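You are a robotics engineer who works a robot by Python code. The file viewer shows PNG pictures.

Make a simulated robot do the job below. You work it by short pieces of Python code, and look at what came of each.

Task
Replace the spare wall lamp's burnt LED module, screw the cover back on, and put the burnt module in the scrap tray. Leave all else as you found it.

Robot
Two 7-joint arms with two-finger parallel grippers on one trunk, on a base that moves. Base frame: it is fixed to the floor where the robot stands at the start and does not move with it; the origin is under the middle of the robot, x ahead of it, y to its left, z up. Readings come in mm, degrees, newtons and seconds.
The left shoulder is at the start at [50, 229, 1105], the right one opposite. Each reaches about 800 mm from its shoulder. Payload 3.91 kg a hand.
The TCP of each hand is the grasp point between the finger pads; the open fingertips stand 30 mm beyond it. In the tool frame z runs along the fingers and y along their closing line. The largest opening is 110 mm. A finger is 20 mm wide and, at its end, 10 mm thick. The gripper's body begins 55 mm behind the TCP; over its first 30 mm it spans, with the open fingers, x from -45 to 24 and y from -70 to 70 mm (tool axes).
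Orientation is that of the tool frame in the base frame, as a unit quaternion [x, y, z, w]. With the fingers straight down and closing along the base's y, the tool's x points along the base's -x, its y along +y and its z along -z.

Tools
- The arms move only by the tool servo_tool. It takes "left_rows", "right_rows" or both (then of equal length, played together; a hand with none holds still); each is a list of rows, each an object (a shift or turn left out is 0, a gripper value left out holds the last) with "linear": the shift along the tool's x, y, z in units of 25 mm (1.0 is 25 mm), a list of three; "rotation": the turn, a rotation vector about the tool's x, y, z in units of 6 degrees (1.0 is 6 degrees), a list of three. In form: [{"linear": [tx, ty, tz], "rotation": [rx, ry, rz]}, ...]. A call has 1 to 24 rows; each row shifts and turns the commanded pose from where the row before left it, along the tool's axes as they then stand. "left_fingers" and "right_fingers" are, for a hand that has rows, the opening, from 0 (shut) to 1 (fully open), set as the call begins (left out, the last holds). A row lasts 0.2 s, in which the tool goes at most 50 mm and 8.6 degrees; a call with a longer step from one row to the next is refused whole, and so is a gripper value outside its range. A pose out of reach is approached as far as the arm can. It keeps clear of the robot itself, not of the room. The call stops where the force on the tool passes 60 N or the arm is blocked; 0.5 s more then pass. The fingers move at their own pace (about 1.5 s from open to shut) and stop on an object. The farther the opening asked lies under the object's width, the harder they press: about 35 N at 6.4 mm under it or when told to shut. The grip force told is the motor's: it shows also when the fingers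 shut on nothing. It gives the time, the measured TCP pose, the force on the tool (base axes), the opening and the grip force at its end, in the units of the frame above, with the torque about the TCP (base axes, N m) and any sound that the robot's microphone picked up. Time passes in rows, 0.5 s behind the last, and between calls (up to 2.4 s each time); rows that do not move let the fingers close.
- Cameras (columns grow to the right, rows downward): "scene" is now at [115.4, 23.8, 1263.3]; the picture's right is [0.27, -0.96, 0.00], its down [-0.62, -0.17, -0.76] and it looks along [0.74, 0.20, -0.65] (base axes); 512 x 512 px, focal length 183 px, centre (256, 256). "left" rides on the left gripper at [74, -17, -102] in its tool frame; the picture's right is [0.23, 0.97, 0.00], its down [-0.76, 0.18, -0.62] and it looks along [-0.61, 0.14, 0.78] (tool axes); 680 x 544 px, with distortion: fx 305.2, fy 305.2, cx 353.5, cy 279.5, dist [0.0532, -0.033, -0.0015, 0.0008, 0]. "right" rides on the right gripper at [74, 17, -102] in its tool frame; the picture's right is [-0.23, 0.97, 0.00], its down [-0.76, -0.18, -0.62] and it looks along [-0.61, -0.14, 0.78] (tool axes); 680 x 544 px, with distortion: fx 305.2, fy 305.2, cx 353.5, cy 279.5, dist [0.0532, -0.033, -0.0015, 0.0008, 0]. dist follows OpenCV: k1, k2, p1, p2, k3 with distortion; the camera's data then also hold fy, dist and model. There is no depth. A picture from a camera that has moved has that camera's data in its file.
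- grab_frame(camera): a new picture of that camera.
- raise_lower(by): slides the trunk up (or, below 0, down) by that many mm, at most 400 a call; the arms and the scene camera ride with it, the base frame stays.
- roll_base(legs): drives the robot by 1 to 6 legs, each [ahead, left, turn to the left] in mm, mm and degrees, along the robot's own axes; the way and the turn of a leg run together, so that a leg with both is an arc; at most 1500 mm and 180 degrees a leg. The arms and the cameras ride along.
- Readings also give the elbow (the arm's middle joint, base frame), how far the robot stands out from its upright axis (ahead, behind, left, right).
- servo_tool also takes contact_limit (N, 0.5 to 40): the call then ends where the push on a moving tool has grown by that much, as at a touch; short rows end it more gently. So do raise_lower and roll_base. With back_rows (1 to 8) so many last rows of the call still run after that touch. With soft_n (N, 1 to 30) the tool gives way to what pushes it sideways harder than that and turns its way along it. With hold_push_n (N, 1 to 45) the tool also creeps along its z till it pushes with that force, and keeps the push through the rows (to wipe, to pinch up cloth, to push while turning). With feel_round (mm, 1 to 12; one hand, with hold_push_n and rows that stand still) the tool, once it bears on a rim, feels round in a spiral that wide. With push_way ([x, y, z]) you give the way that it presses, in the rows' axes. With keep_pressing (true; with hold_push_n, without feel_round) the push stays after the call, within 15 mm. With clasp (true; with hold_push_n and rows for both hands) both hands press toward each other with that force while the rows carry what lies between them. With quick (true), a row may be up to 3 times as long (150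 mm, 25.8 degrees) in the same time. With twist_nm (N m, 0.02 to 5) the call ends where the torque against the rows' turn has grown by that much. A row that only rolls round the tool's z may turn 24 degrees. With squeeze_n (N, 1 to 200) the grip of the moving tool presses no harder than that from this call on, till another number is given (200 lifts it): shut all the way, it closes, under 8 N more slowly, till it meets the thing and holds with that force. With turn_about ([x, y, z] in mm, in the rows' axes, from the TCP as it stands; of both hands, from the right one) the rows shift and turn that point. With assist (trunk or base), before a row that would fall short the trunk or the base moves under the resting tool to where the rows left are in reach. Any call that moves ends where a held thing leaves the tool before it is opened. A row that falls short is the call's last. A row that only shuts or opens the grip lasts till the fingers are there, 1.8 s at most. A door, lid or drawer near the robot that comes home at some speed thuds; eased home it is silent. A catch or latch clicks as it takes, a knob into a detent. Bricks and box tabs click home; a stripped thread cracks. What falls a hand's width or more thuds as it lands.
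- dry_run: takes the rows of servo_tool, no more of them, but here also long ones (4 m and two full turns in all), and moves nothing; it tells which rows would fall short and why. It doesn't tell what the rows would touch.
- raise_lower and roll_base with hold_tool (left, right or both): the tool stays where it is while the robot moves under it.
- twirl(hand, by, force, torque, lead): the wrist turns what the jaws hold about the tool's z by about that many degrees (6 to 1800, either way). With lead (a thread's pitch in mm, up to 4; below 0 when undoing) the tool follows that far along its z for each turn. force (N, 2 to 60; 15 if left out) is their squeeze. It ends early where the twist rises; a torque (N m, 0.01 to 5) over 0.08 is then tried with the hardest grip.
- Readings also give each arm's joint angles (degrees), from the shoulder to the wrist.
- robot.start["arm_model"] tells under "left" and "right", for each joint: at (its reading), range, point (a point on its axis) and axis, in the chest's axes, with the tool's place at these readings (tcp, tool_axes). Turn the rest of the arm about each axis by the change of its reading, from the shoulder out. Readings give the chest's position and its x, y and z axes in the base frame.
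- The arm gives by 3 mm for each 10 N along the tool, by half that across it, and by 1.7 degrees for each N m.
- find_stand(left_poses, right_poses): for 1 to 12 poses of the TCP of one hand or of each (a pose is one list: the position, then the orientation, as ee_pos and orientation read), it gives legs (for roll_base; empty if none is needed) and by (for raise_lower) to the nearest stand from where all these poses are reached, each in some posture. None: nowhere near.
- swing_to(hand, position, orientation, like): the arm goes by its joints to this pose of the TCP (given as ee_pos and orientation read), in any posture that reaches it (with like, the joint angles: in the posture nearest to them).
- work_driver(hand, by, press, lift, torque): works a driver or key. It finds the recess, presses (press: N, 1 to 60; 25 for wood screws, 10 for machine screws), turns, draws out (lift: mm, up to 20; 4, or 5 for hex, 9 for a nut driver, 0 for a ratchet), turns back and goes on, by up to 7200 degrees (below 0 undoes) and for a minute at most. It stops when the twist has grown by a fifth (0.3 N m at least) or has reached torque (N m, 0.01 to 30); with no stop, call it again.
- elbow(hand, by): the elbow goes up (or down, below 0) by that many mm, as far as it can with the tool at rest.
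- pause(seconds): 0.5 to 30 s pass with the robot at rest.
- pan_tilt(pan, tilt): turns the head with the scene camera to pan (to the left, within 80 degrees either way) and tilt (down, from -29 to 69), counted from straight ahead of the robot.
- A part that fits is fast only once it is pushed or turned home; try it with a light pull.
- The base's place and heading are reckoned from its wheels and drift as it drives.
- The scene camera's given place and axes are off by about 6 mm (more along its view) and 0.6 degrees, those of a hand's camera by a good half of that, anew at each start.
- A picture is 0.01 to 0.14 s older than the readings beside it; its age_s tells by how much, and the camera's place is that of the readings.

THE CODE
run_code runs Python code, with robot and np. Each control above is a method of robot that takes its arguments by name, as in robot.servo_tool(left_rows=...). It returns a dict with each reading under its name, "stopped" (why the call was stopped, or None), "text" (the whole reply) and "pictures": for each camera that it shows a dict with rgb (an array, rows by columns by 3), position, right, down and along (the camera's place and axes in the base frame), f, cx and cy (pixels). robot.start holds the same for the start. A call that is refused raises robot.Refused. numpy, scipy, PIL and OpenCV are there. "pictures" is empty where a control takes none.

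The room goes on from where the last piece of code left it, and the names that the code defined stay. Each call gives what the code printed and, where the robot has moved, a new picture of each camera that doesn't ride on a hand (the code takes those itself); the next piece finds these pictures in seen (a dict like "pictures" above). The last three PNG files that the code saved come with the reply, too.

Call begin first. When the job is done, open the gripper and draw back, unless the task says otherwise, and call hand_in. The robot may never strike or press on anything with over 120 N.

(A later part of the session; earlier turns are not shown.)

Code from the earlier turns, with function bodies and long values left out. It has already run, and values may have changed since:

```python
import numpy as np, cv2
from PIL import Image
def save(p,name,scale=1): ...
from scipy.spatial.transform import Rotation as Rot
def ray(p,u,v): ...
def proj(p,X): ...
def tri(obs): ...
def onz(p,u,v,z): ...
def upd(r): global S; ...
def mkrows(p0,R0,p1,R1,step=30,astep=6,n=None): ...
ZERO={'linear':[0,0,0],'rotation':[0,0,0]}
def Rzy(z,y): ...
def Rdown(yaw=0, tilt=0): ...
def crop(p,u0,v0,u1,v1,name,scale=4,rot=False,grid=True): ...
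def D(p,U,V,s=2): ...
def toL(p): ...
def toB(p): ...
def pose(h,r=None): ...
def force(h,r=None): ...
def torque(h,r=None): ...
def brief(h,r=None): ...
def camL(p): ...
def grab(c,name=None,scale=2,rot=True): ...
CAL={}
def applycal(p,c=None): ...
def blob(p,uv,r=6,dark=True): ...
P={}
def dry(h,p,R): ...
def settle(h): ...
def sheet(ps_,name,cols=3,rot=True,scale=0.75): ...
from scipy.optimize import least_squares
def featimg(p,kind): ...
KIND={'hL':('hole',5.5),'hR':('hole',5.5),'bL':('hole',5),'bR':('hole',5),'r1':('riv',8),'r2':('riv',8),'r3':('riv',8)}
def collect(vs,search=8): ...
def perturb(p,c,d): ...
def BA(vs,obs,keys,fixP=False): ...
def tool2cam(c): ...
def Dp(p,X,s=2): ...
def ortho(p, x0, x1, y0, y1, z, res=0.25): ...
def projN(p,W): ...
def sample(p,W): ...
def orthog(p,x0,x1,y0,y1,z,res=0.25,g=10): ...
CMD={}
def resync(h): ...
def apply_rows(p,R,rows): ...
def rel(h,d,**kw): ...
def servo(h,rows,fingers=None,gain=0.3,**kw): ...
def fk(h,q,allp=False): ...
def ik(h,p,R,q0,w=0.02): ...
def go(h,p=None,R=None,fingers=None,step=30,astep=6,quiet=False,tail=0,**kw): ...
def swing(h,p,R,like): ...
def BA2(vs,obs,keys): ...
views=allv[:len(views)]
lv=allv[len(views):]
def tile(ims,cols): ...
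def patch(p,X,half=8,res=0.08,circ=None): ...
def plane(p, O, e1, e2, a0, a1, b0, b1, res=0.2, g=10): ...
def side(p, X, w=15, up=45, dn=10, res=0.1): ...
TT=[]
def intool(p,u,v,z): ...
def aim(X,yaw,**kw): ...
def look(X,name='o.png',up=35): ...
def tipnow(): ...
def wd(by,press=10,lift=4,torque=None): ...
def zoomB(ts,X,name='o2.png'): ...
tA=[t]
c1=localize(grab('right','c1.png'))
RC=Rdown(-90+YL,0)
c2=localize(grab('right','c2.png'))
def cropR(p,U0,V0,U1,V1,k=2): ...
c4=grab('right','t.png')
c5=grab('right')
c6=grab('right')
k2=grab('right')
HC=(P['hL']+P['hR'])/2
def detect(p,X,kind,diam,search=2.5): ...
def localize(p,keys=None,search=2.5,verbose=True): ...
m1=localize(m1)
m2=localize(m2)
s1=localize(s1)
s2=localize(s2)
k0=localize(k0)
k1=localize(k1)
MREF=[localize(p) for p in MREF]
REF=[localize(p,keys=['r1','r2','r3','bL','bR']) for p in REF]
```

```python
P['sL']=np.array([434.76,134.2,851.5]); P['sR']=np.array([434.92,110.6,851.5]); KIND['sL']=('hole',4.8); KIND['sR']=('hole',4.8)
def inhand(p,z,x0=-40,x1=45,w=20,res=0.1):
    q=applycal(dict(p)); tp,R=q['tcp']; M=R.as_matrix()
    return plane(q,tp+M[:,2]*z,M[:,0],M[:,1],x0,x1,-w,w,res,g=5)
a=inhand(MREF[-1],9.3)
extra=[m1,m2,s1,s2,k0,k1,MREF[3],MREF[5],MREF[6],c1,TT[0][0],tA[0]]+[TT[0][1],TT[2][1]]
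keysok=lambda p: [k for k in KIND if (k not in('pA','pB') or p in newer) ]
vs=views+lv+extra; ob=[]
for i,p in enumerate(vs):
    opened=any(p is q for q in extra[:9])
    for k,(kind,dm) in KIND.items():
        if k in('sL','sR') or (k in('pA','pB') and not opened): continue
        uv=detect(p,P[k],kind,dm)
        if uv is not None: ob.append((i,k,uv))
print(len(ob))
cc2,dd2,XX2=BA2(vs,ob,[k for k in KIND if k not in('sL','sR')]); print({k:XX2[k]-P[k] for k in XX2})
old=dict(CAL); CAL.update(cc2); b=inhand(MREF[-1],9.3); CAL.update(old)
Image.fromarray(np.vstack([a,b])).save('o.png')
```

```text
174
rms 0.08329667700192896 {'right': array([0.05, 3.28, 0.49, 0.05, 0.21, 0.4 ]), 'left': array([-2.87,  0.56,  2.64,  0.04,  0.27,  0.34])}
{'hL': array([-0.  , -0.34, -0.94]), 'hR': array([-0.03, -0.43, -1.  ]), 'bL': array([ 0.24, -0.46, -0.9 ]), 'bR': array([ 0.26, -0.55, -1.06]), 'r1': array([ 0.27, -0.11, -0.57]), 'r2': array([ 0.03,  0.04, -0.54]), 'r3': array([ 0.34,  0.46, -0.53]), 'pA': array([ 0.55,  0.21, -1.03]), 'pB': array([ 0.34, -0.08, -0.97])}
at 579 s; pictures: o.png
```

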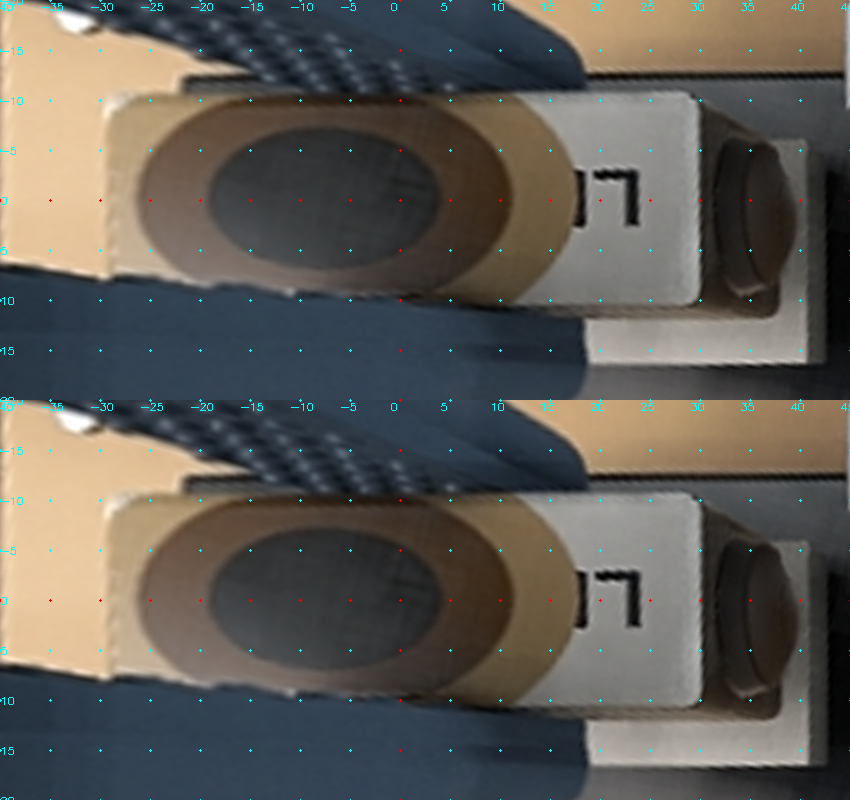

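```python
CAL.update(cc2); P.update(XX2)
s1=localize(s1,keys=['bL','bR','r1','r2','pB'])
for k in('sL','sR'):
    P[k][2]=850.7; uv=detect(s1,P[k],*KIND[k]); P[k]=onz(s1,*uv,850.7); print(k,P[k])
HC=(P['hL']+P['hR'])/2
def align(xy,z,R,keys=None,tol=0.5,n=4,name=None):
    go('right',[CMD['right'][0][0],CMD['right'][0][1],z],R,step=5,tail=2,quiet=True)
    for i in range(n):
        p=localize(grab('right',name),keys=keys); e=np.array(xy)[:2]-p['tcp_true'][0][:2]
        if np.linalg.norm(e)<tol or i==n-1: break
        servo('right',mkrows(*CMD['right'],CMD['right'][0]+[e[0]*.8,e[1]*.8,0],CMD['right'][1])+[ZERO]*2,gain=0)
    print('err',e); return p
p=align(HC+[0.2,-0.3,0],884,RC,keys=['bL','bR','r1','r2'])
r=rel('right',[0,0,-18],step=1,contact_limit=4)
p=localize(grab('right','t.png'),keys=['bL','bR','r1','r2'])
```

```text
loc ['bL', 'bR', 'r1', 'pB'] tcp [441.05  50.34 963.78] d [0.15 0.43 0.98] [-0.07 -0.03  0.  ] res 0.14
sL [435.11 134.51 850.7 ]
sR [435.33 110.61 850.7 ]
loc ['bL', 'bR'] tcp [456.23 -66.09 885.47] d [0.45 0.78 0.77] [ 0.01 -0.02 -0.01] res 0.2
loc ['bL', 'bR'] tcp [456.23 -66.13 885.12] d [0.45 0.75 0.72] [ 0.01 -0.02 -0.02] res 0.18
loc ['bL', 'bR'] tcp [453.33 -66.87 883.03] d [-1.51 -0.62  0.43] [-0.01  0.01 -0.03] res 0.18
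loc ['bL', 'bR'] tcp [455.51 -67.83 885.06] d [-0.45 -0.59  1.06] [-0.01 -0.01 -0.04] res 0.23
err [-0.08  0.94]
right t 586.0 pos [456.5, -67.1, 871.2] z [0.003, -0.005, -1.0] y [1.0, 0.011, 0.003] F [-1.1, 1.0, 0.2] T [0.01, 0.03, -0.02] w 21.0 g 35.4 J [73, 24, -87, 94, -106, 87, -22] stop stopped in row 17 (right hand): the force on the tool changed by as much as was asked; the commanded pose now lies on the row's line, as far along as the tool got
loc ['bL', 'bR'] tcp [456.65 -66.53 870.95] d [ 0.1   0.6  -0.25] [0.01 0.   0.01] res 0.02
at 586 s; pictures: scene, t.png
```

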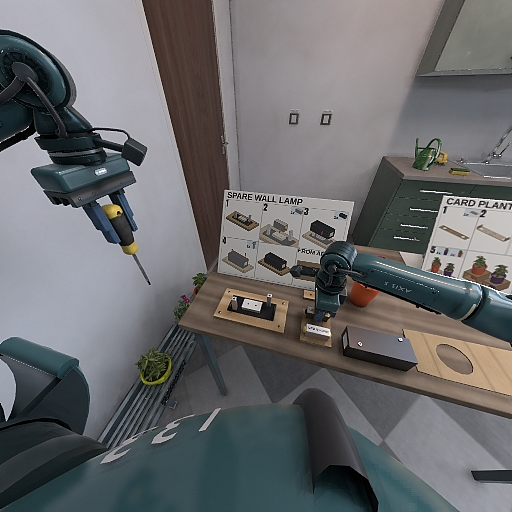

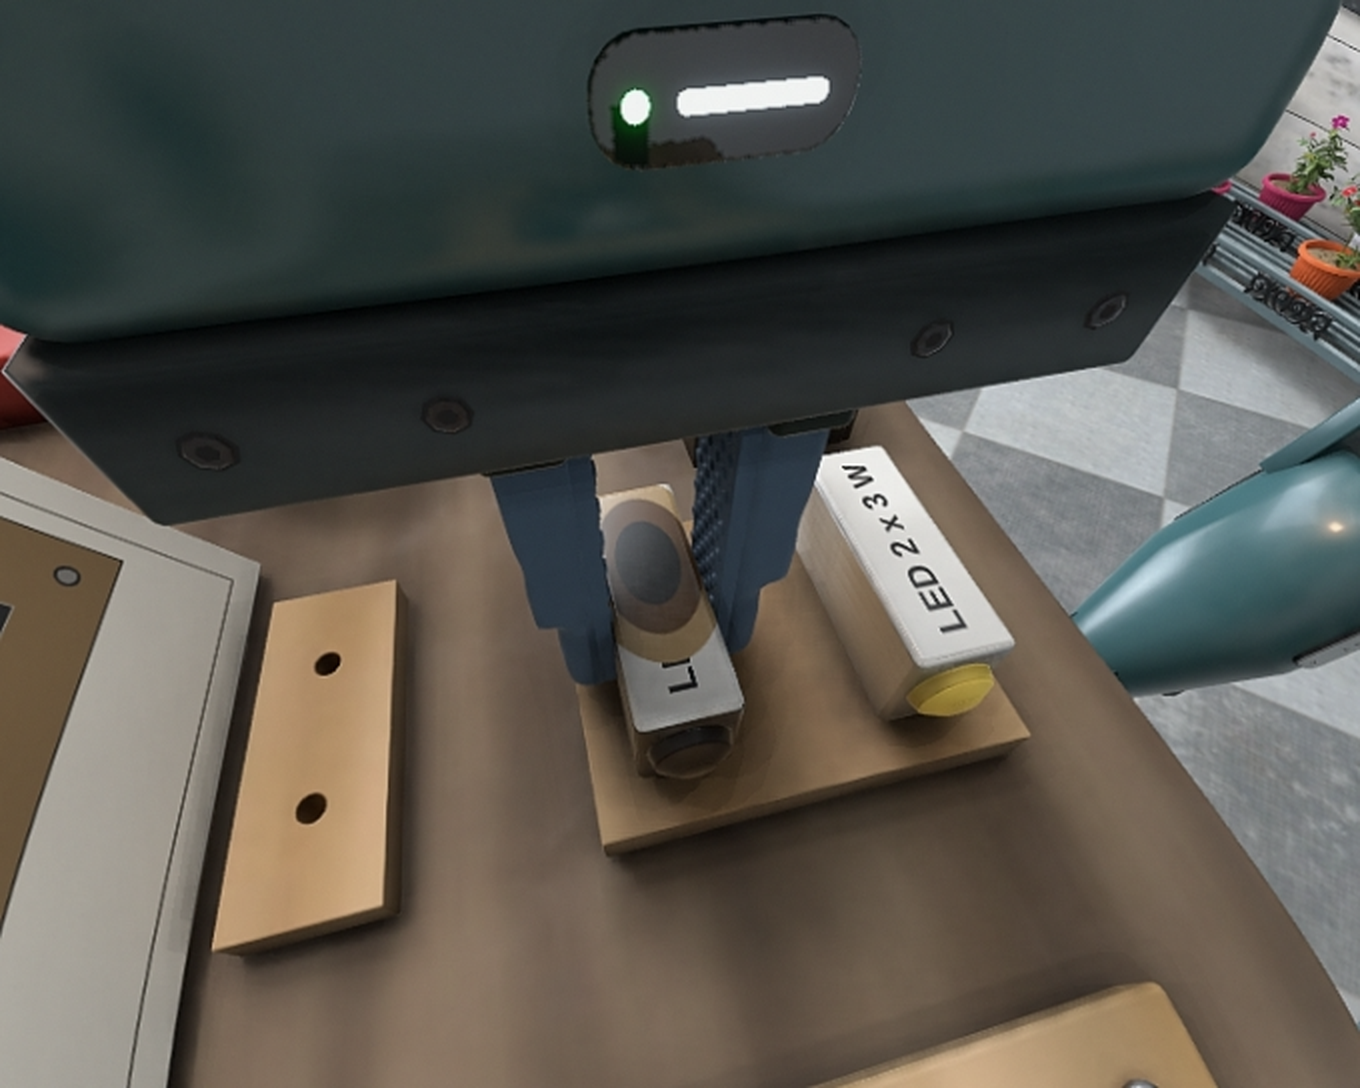

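```python
servo('right',[ZERO]*4,fingers=0.36); brief('right')
rel('right',[0,0,40],step=10)
go('right',[399.9,-66.8,910],RC,tail=2)
n0=localize(grab('right'),keys=['bL','bR','r1','r2'])
a=orthog(n0,380,475,-110,-20,861,0.12)
go('right',[399.9,-66.8,870.5],RC,step=5,contact_limit=5,tail=2)
n1=localize(grab('right','t.png'),keys=['bL','bR','r1','r2'])
Image.fromarray(a).save('o.png'); Image.fromarray(np.vstack([inhand(k1,9.3),inhand(n1,9.3)])).save('o2.png')
```

```text
right t 587.1 pos [456.5, -67.1, 871.2] z [0.003, -0.005, -1.0] y [1.0, 0.011, 0.003] F [-0.5, -0.0, 0.1] T [-0.0, 0.01, 0.02] w 40.1 g 0.0 J [73, 24, -87, 94, -106, 87, -22] stop None
right t 588.3 pos [455.7, -66.2, 910.0] z [0.003, -0.005, -1.0] y [1.0, 0.011, 0.003] F [-0.3, 0.4, -0.8] T [0.02, 0.01, 0.01] w 40.1 g 0.1 J [77, 25, -84, 96, -102, 91, -21] stop None
right t 589.3 pos [400.9, -67.8, 911.6] z [-0.005, 0.004, -1.0] y [1.0, 0.011, -0.005] F [0.2, -0.3, -0.2] T [0.0, -0.01, 0.0] w 40.1 g 0.1 J [76, 28, -85, 108, -102, 92, -12] stop None
loc ['bL', 'bR'] tcp [400.84 -67.09 911.3 ] d [-0.03  0.75 -0.3 ] [0.02 0.01 0.02] res 0.03
right t 591.5 pos [400.2, -69.3, 869.4] z [-0.006, 0.005, -1.0] y [1.0, 0.014, -0.006] F [-0.4, 1.0, 0.0] T [-0.02, 0.02, 0.01] w 40.1 g 0.1 J [72, 28, -88, 106, -107, 88, -13] stop None
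loc ['bL', 'bR'] tcp [400.16 -69.37 869.76] d [ 0.01 -0.05  0.36] [ 0.01 -0.01 -0.02] res 0.07
at 592 s; pictures: scene, t.png, o.png, o2.png
```

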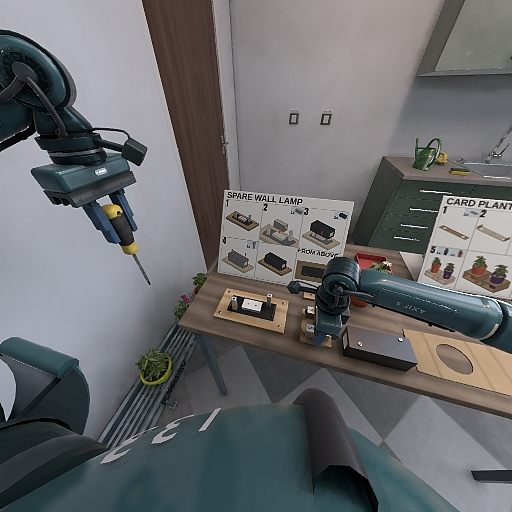

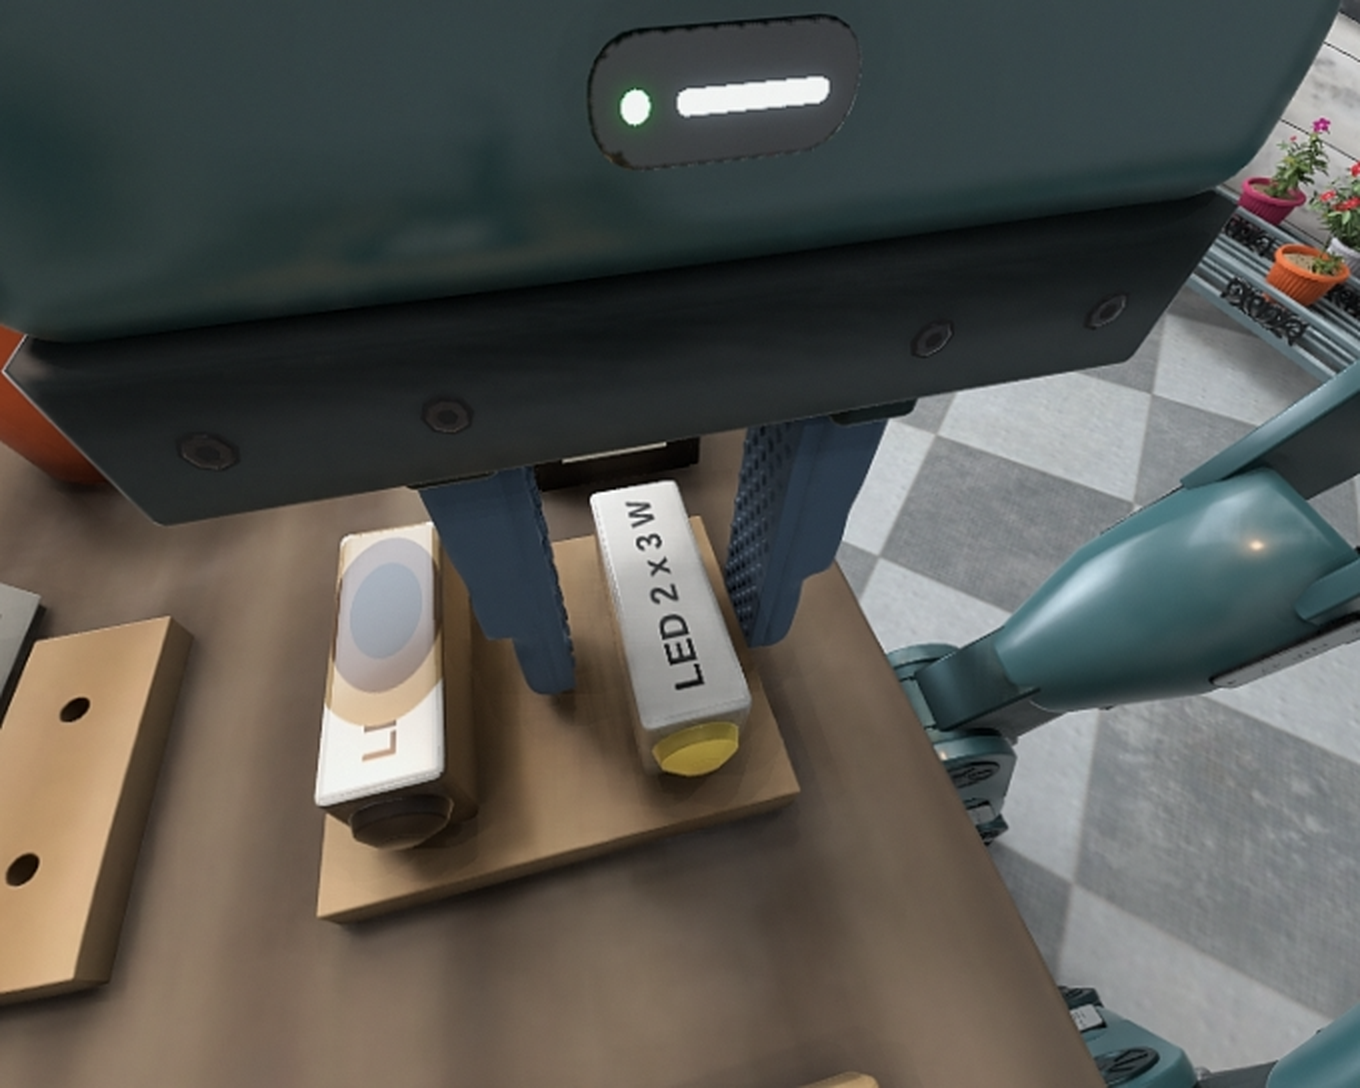

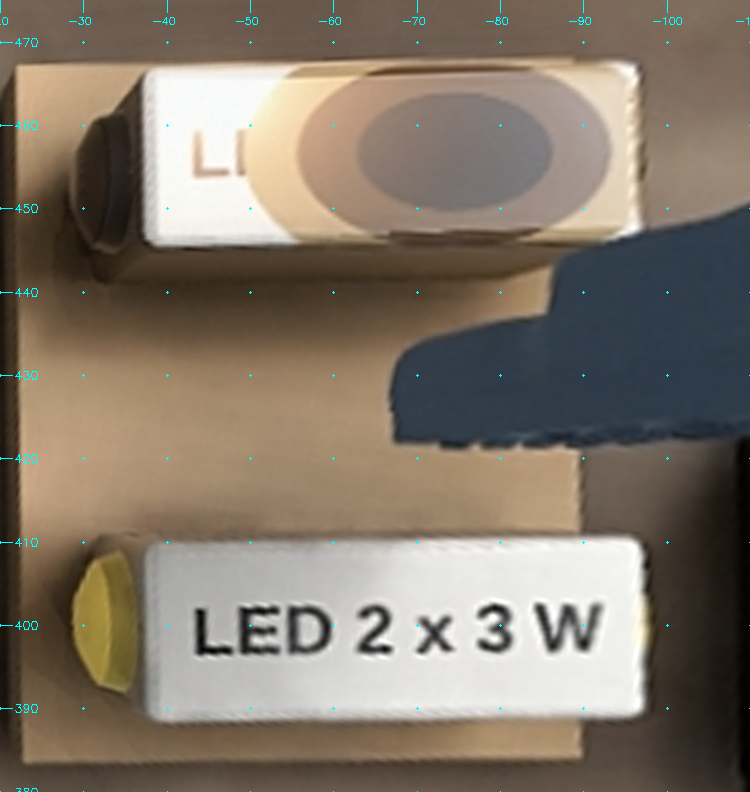

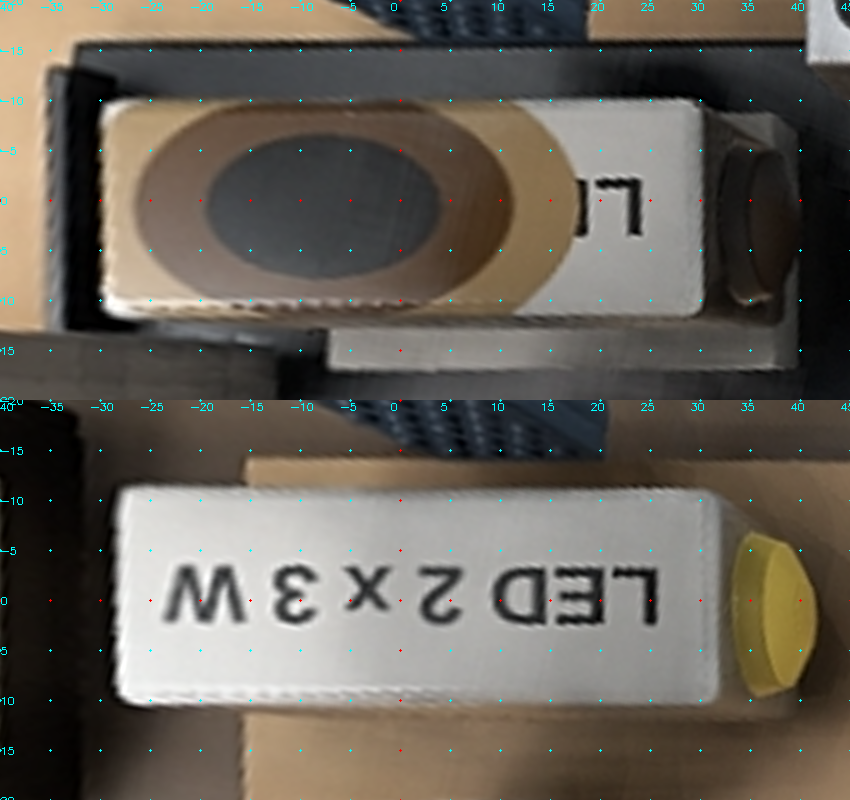

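```python
rel('right',[0,1.2,0],tail=1)
servo('right',[ZERO]*6,fingers=0.0); brief('right')
n2=localize(grab('right'),keys=['bL','bR','r1','r2'])
r=rel('right',[0,0,15],step=1.5,contact_limit=15,tail=1); print(r['text'][-120:])
r=rel('right',[0,0,75],step=12,tail=1)
n3=grab('right','t.png')
Image.fromarray(np.vstack([inhand(MREF[-1],9.3),inhand(n3,9.3)])).save('o2.png')
```

```text
right t 592.1 pos [401.0, -65.6, 868.9] z [-0.006, 0.005, -1.0] y [1.0, 0.014, -0.006] F [0.1, 0.2, 1.0] T [-0.01, -0.02, 0.0] w 40.1 g 0.1 J [72, 28, -88, 106, -107, 88, -13] stop None
right t 593.9 pos [400.8, -65.7, 869.3] z [0.001, 0.007, -1.0] y [1.0, 0.014, 0.001] F [-2.0, 0.9, -0.6] T [0.0, 0.09, 0.0] w 21.1 g 35.0 J [72, 28, -88, 106, -107, 88, -12] stop None
loc ['bL', 'bR'] tcp [400.77 -66.15 869.57] d [-0.08 -0.45  0.27] [-0.01 -0.01 -0.02] res 0.03
right t 596.3 pos [401.3, -65.7, 884.3] z [0.002, 0.006, -1.0] y [1.0, 0.014, 0.002] F [-0.0, 0.5, -0.6] T [0.05, 0.0, -0.02] w 21.1 g 35.3 J [73, 28, -87, 107, -106, 90, -12] stop None
1161.2]
chest axes: [[0.9803, -0.1977, -0.0001], [0.1977, 0.9803, 0.0], [0.0001, 0.0, 1.0]]
head pan, tilt: [15.4, 40.3]
right t 598.1 pos [398.6, -67.2, 959.6] z [0.002, 0.006, -1.0] y [1.0, 0.014, 0.002] F [-0.4, -0.6, -0.1] T [0.02, 0.0, 0.0] w 21.1 g 34.8 J [80, 28, -81, 110, -97, 97, -10] stop None
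at 598 s; pictures: scene, t.png, o2.png
```

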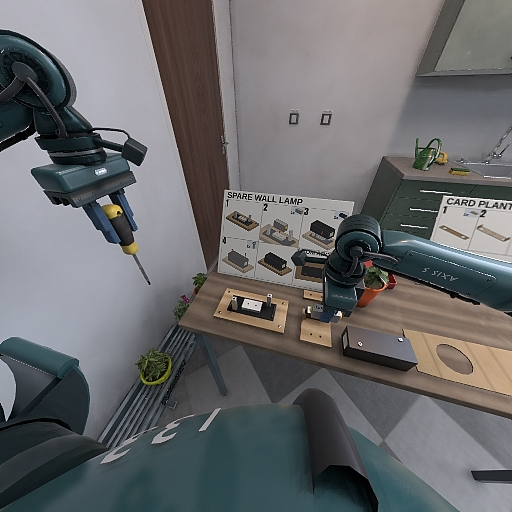

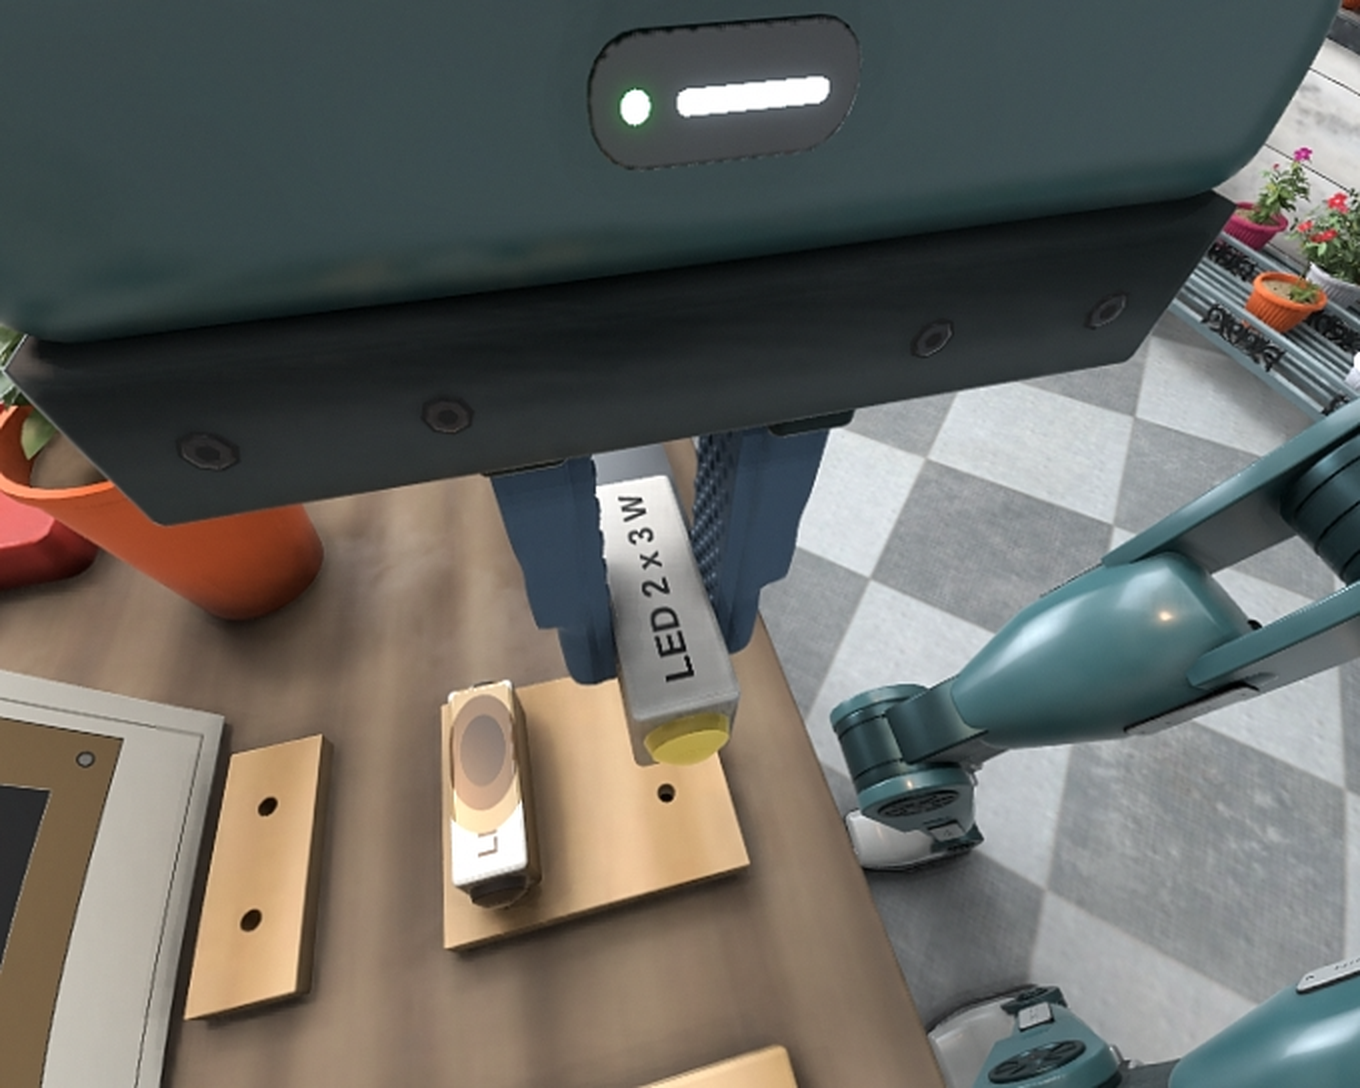

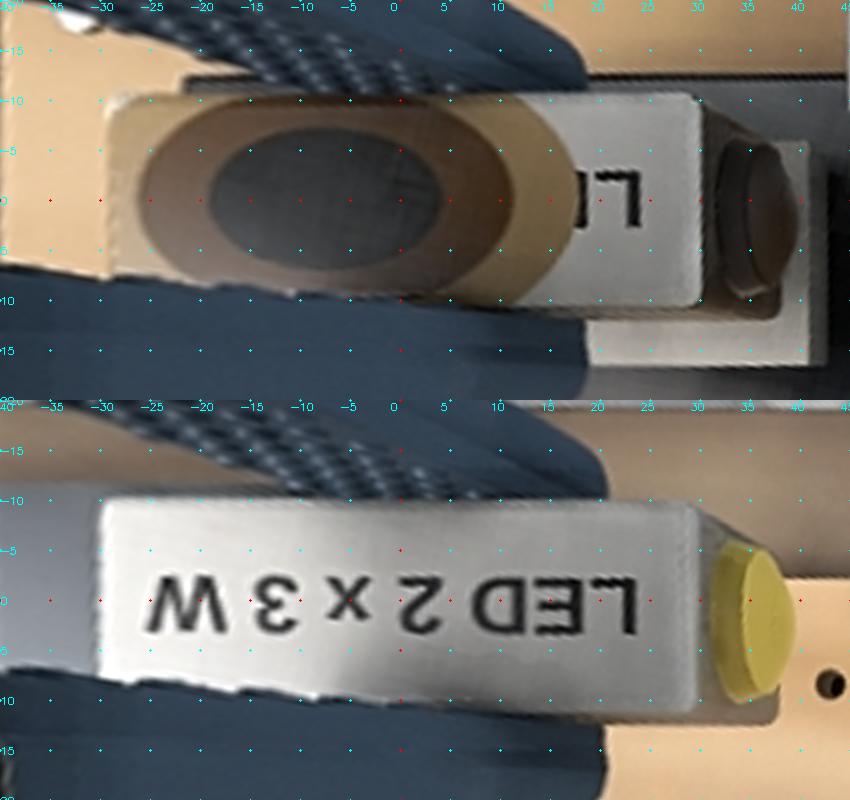

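```python
MOUNT={}
for h,ps_ in (('right',views[3:]+[m1,m2,s1,s2,k0,k1,c1,c2]),('left',lv[2:])):
    ts=[];Rs=[]
    for p in ps_:
        tp,R=p['tcp']; n=p['nom']; ts.append(R.inv().apply(n['position']-tp)); Rs.append((R.inv()*Rot.from_matrix(np.c_[n['right'],n['down'],n['along']])).as_quat())
    ts=np.array(ts); print(h,np.median(ts,0),ts.std(0))
    MOUNT[h]=(np.median(ts,0),Rot.from_quat(Rs).mean()); print(MOUNT[h][1].as_matrix().T.round(4).tolist())
def fixtcp(p):
    n=p['nom']; t,Rm=MOUNT[p['cam']]; R=Rot.from_matrix(np.c_[n['right'],n['down'],n['along']])*Rm.inv()
    p['tcp']=(n['position']-R.apply(t),R); return p
def grab(c,name=None,scale=2,rot=True):
    p=camL(robot.grab_frame(camera=c)['pictures'][c]); p['cam']=c
    p['nom']={k:p[k].copy() for k in('position','right','down','along')}
    if c!='scene': fixtcp(p); applycal(p)
    if name:
        q=dict(p)
        if rot and c!='scene': q['rgb']=np.asarray(p['rgb'])[::-1,::-1]
        save(q,name,scale)
    return p
for p in [n3]+MREF+REF+[c5,c6,c4]: fixtcp(p)
Image.fromarray(np.vstack([inhand(MREF[-1],9.8),inhand(n3,8.8)])).save('o2.png')
```

```text
right [  74.13   17.15 -101.22] [0.65 1.1  0.8 ]
[[-0.2267, 0.974, 0.0003], [-0.7617, -0.1771, -0.6232], [-0.6069, -0.1415, 0.7821]]
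left [  73.85  -17.68 -102.04] [0.83 0.48 1.07]
[[0.2274, 0.9738, -0.0007], [-0.7621, 0.1775, -0.6227], [-0.6062, 0.1421, 0.7825]]
at 598 s; pictures: o2.png
```

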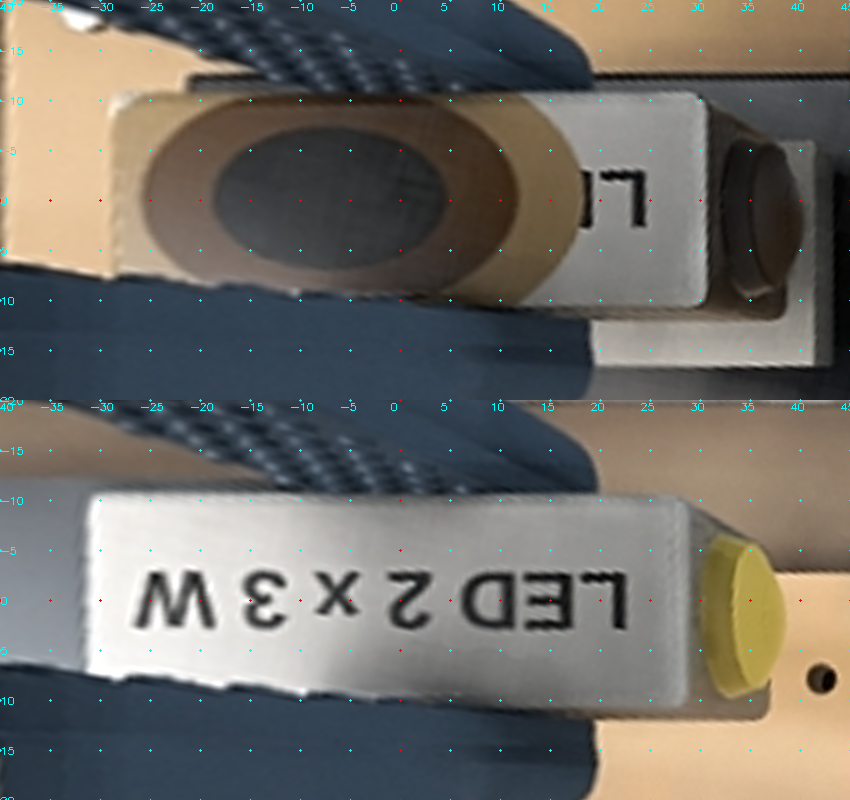

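```python
SC=(P['sL']+P['sR'])/2; print('socket',SC)
MREF=[localize(fixtcp(p),keys=['pA','pB','r1','r2','r3']) for p in MREF]
go('right',[SC[0],SC[1]+1.4,962],RC,tail=1)
go('right',[SC[0],SC[1]+1.4,920],RC,step=8,tail=2)
p=localize(grab('right','t.png'),keys=['pA','pB','r1','r2','r3'])
p=align(SC+[0,1.35,0],903,RC,keys=['pA','pB','r1','r2','r3'],name='t2.png')
```

```text
socket [435.22 122.56 850.7 ]
loc ['pA'] tcp [435.26 122.14 890.34] d [-1.2  -0.11  0.34] [0.   0.   0.01] res 0.03
loc ['pA'] tcp [435.07 122.05 889.42] d [ 0.66 -1.12  0.01] [-0. -0. -0.] res 0.03
loc ['r3', 'pA'] tcp [435.   122.1  891.78] d [-0.14 -0.99 -0.46] [-0.04  0.01  0.03] res 0.07
loc ['r3', 'pA'] tcp [434.94 122.16 897.8 ] d [-0.76  0.65  0.5 ] [0.03 0.01 0.  ] res 0.03
loc ['pA'] tcp [434.38 121.78 901.74] d [-0.76 -1.16  0.39] [0.   0.   0.01] res 0.04
loc ['r3', 'pA'] tcp [435.49 121.87 904.18] d [-0.48 -0.37 -0.02] [-0.01  0.01  0.02] res 0.03
loc ['r3', 'pA'] tcp [434.42 121.94 907.01] d [-0.16 -0.1   0.66] [ 0.04  0.01 -0.  ] res 0.06
right t 600.1 pos [433.5, 123.8, 960.2] z [0.003, -0.005, -1.0] y [1.0, 0.011, 0.003] F [0.0, 0.8, -1.0] T [-0.0, 0.02, -0.01] w 21.1 g 34.6 J [83, -8, -83, 71, -99, 95, -12] stop None
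right t 601.8 pos [436.7, 123.6, 919.7] z [0.002, -0.004, -1.0] y [1.0, 0.014, 0.002] F [0.2, 0.6, -1.0] T [0.01, 0.01, -0.01] w 21.1 g 34.8 J [80, -8, -87, 69, -102, 91, -14] stop None
loc ['r3', 'pA'] tcp [435.9  123.03 918.71] d [ 0.47 -1.72 -0.26] [-0.03  0.01  0.02] res 0.06
loc ['r3', 'pA'] tcp [436.46 122.97 902.83] d [-0.02 -0.92  0.48] [0.02 0.01 0.  ] res 0.05
loc ['r3', 'pA'] tcp [435.15 123.69 902.74] d [ 0.11 -0.07  0.09] [0.01 0.03 0.02] res 0.08
err [0.07 0.22]
at 604 s; pictures: scene, t.png, t2.png
```

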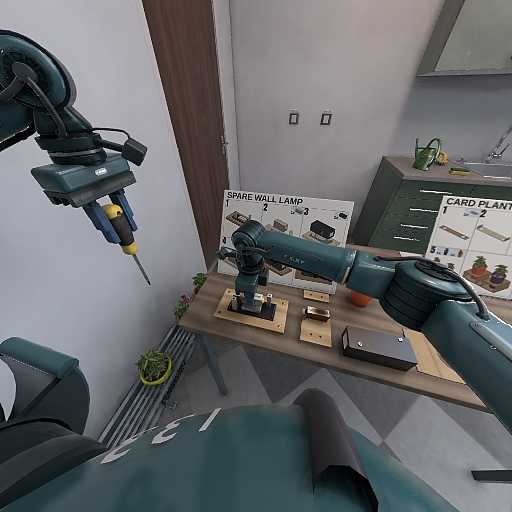

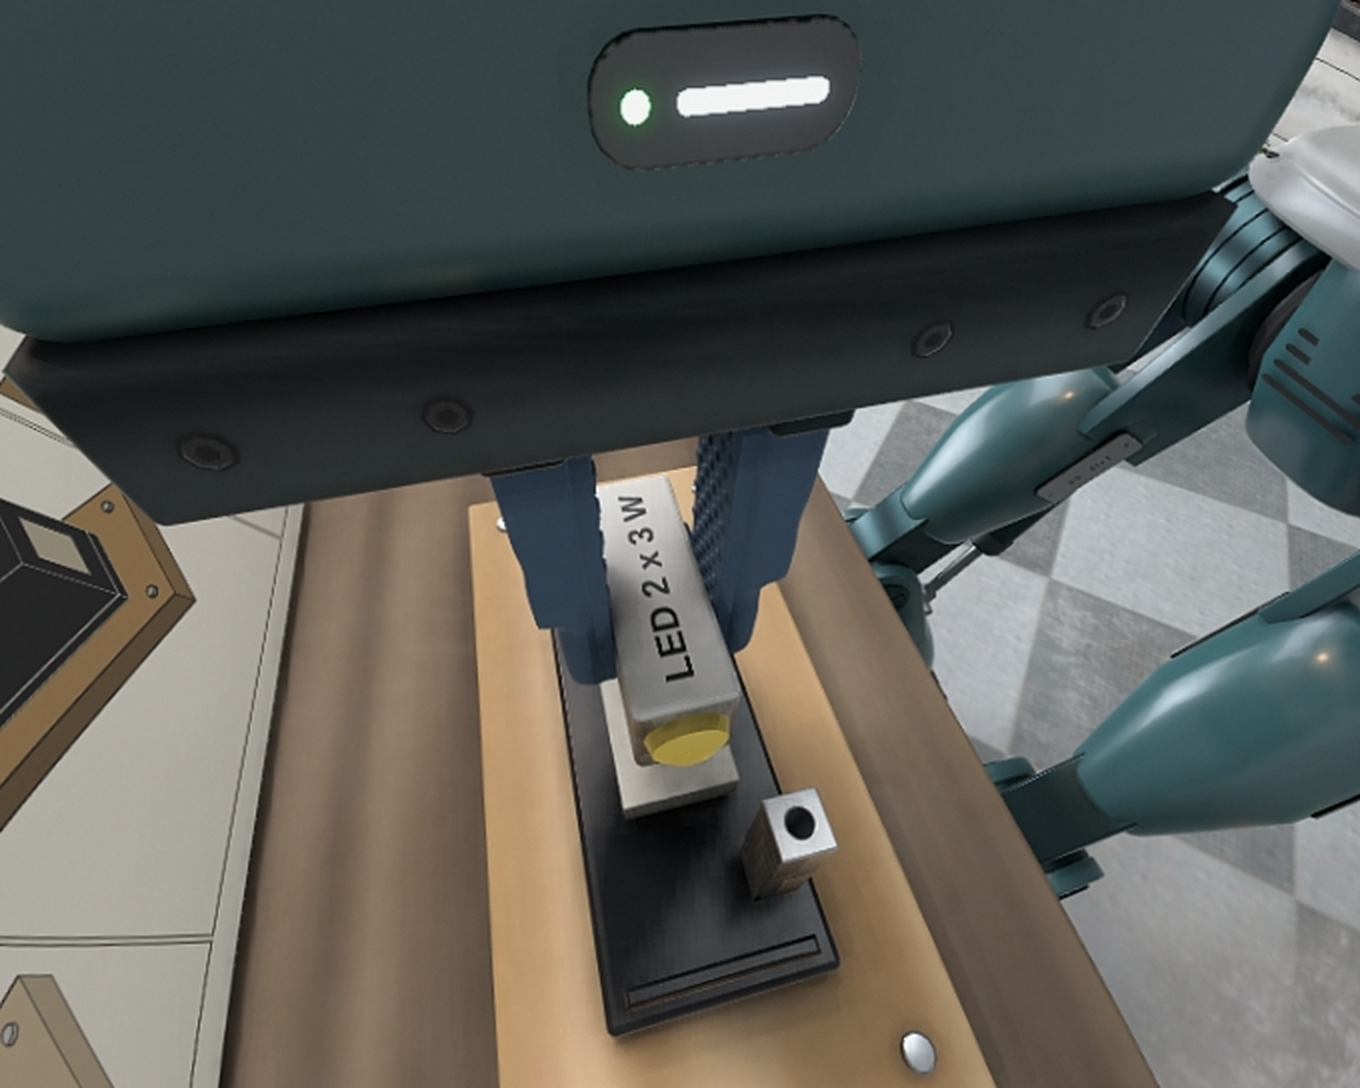

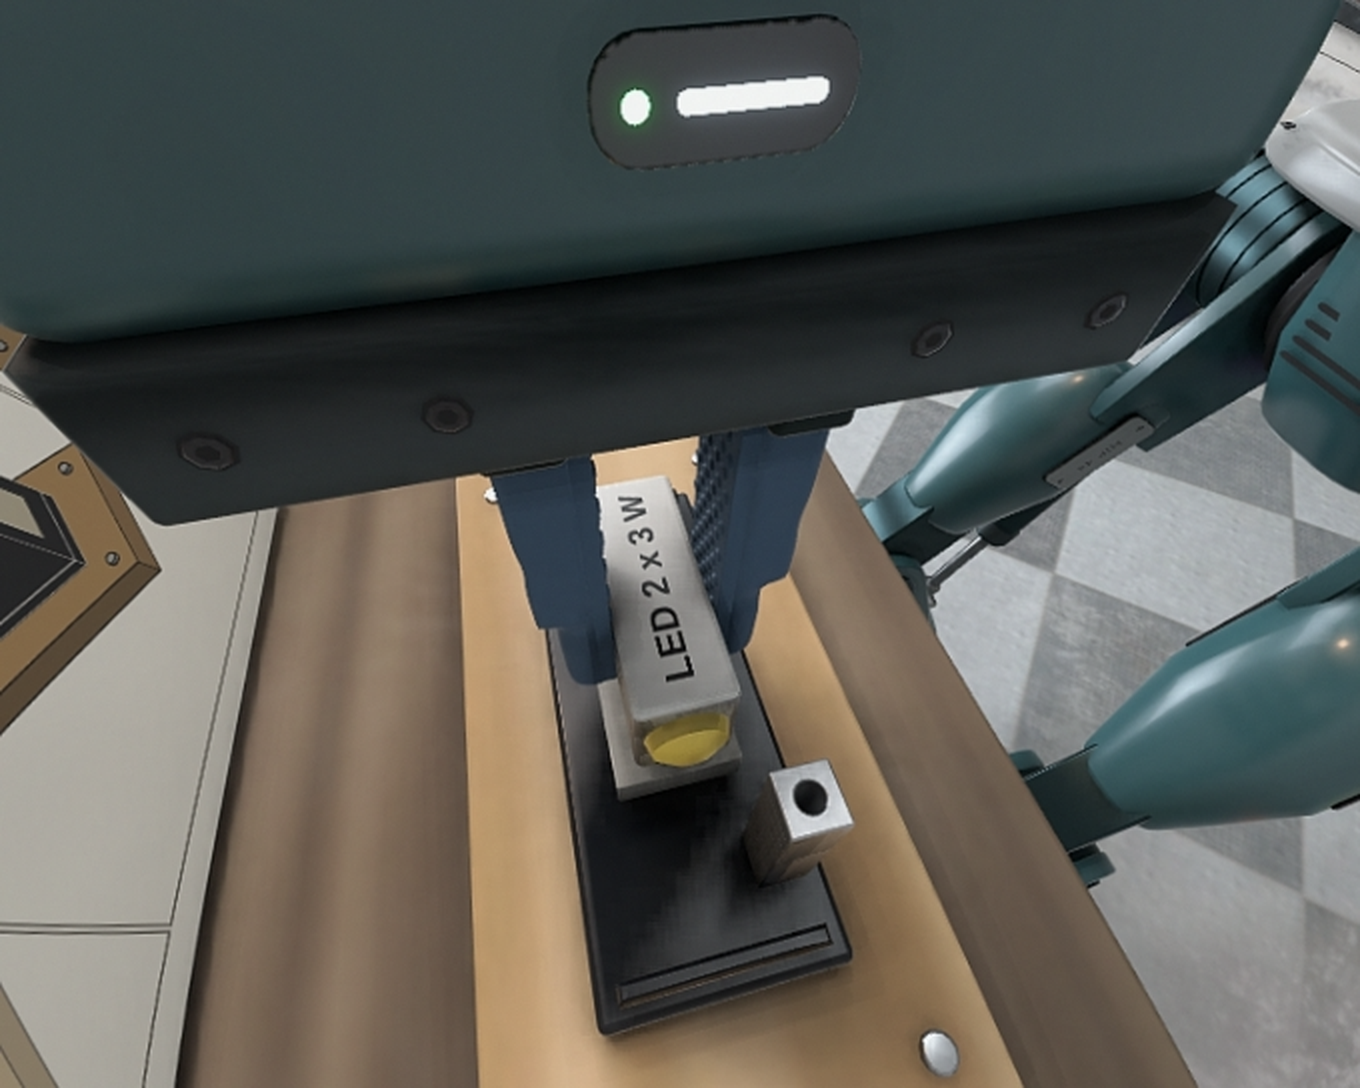

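```python
def extra(r):
    tx=r['text']; ex=tx[tx.find('head pan'):].split('\n',1)[1:]
    if ex: print('   >>',ex[0])
KL=['pA','pB','r1','r2','r3']
r=rel('right',[0,0,-15],step=0.8,contact_limit=4); extra(r)
p=localize(grab('right','t.png'),keys=KL)
```

```text
right t 607.0 pos [435.4, 124.9, 893.9] z [0.003, -0.005, -1.0] y [1.0, 0.011, 0.003] F [0.9, -0.0, -0.3] T [0.01, -0.06, -0.01] w 21.1 g 34.4 J [78, -9, -88, 68, -103, 89, -14] stop stopped in row 14 (right hand): the force on the tool changed by as much as was asked; the commanded pose now lies on the row's line, as far along as the tool got
   >> stopped in row 14 (right hand): the force on the tool changed by as much as was asked; the commanded pose now lies on the row's line, as far along as the tool got
loc ['r3', 'pA'] tcp [435.14 124.17 895.07] d [-1.01 -0.6   0.18] [-0.    0.03  0.04] res 0.06
at 607 s; pictures: scene, t.png
```

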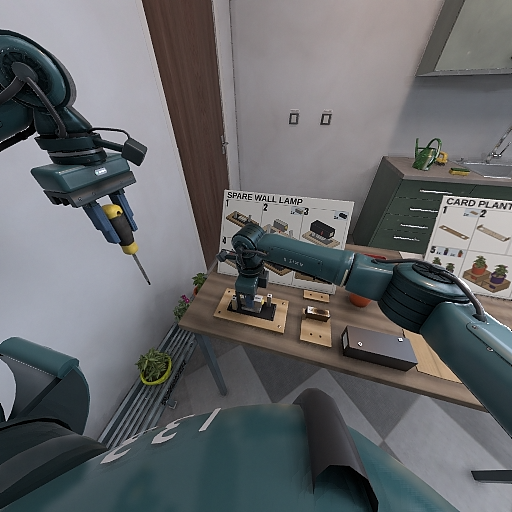

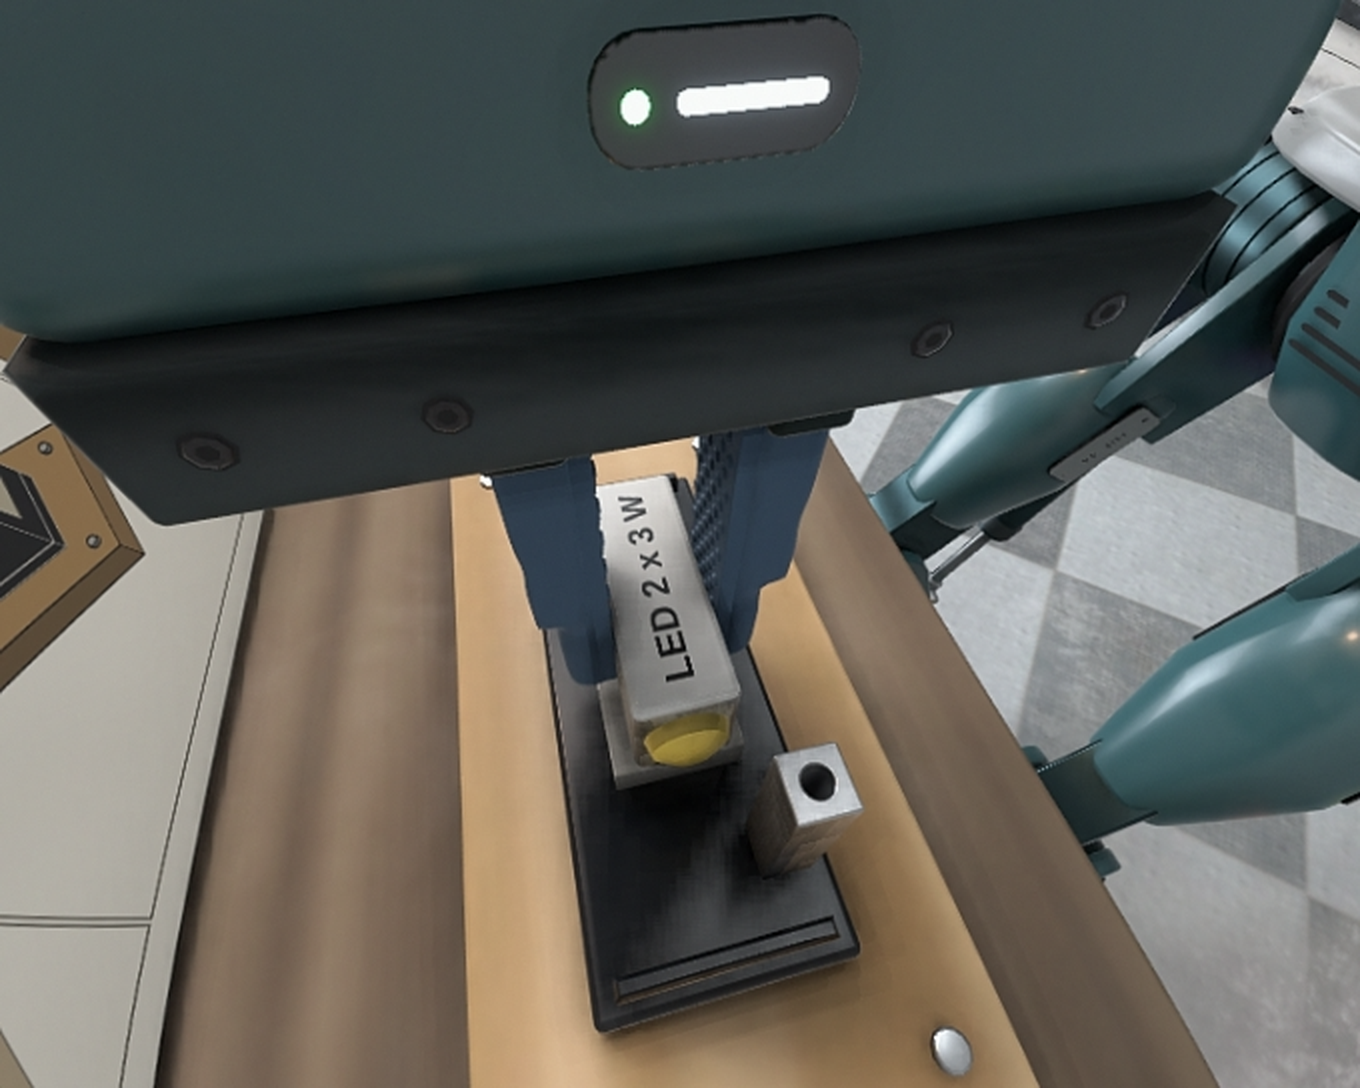

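```python
for i in range(6):
    r=servo('right',[{'linear':[0,0,1/25]}]*2+[ZERO]*3,gain=0); brief('right'); extra(r)
    p=localize(grab('right'),keys=KL)
    if force('right')[2]>17: break
save(dict(rgb=np.asarray(p['rgb'])[::-1,::-1]),'t.png',2)
```

```text
right t 608.1 pos [435.2, 124.9, 893.8] z [0.006, -0.002, -1.0] y [1.0, 0.011, 0.006] F [2.9, -0.4, 4.1] T [0.02, -0.13, -0.01] w 21.1 g 35.1 J [78, -9, -88, 68, -103, 89, -14] stop None
loc ['r3', 'pA'] tcp [434.84 124.04 894.7 ] d [-0.07 -0.28 -0.62] [-0.04 -0.01  0.01] res 0.05
right t 609.2 pos [434.6, 125.1, 893.8] z [0.005, -0.004, -1.0] y [1.0, 0.011, 0.005] F [0.5, -1.1, 6.0] T [-0.05, -0.02, -0.01] w 21.1 g 34.7 J [77, -9, -88, 68, -103, 89, -14] stop None
loc ['r3', 'pA'] tcp [435.04 124.17 893.91] d [-0.16 -0.4  -0.14] [-0.01  0.01  0.02] res 0.04
right t 610.3 pos [434.8, 124.1, 893.5] z [0.005, -0.004, -1.0] y [1.0, 0.011, 0.005] F [0.3, -0.6, 6.9] T [-0.03, -0.01, -0.01] w 21.1 g 35.1 J [77, -9, -89, 68, -103, 88, -14] stop None
loc ['r3', 'pA'] tcp [435.08 124.35 893.3 ] d [ 0.62 -0.53  0.5 ] [ 0.03  0.01 -0.01] res 0.05
right t 611.4 pos [435.4, 125.1, 893.6] z [0.005, -0.004, -1.0] y [1.0, 0.011, 0.005] F [0.1, -0.5, 9.0] T [-0.07, -0.01, -0.01] w 21.1 g 35.3 J [77, -9, -89, 68, -103, 88, -14] stop None
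loc ['r3', 'pA'] tcp [434.97 124.36 892.37] d [-0.43 -0.42  0.4 ] [ 0.01 -0.02 -0.01] res 0.05
right t 612.5 pos [434.7, 125.2, 890.9] z [0.005, -0.004, -1.0] y [1.0, 0.011, 0.005] F [1.1, -0.9, 9.5] T [-0.06, -0.0, 0.0] w 21.1 g 35.0 J [77, -9, -89, 68, -103, 88, -14] stop None
loc ['r3', 'pA'] tcp [434.95 124.67 889.59] d [ 0.29 -0.9  -0.41] [-0.03 -0.01  0.01] res 0.03
right t 613.6 pos [434.2, 124.9, 888.0] z [0.007, -0.003, -1.0] y [1.0, 0.014, 0.007] F [2.6, -1.6, 11.3] T [-0.05, -0.09, -0.01] w 21.1 g 34.8 J [77, -9, -89, 68, -104, 88, -14] stop None
   >> heard: snap
loc ['r3', 'pA'] tcp [434.96 124.64 888.52] d [-0.84 -0.48 -0.86] [-0.07 -0.04  0.01] res 0.11
at 614 s; pictures: scene, t.png
```

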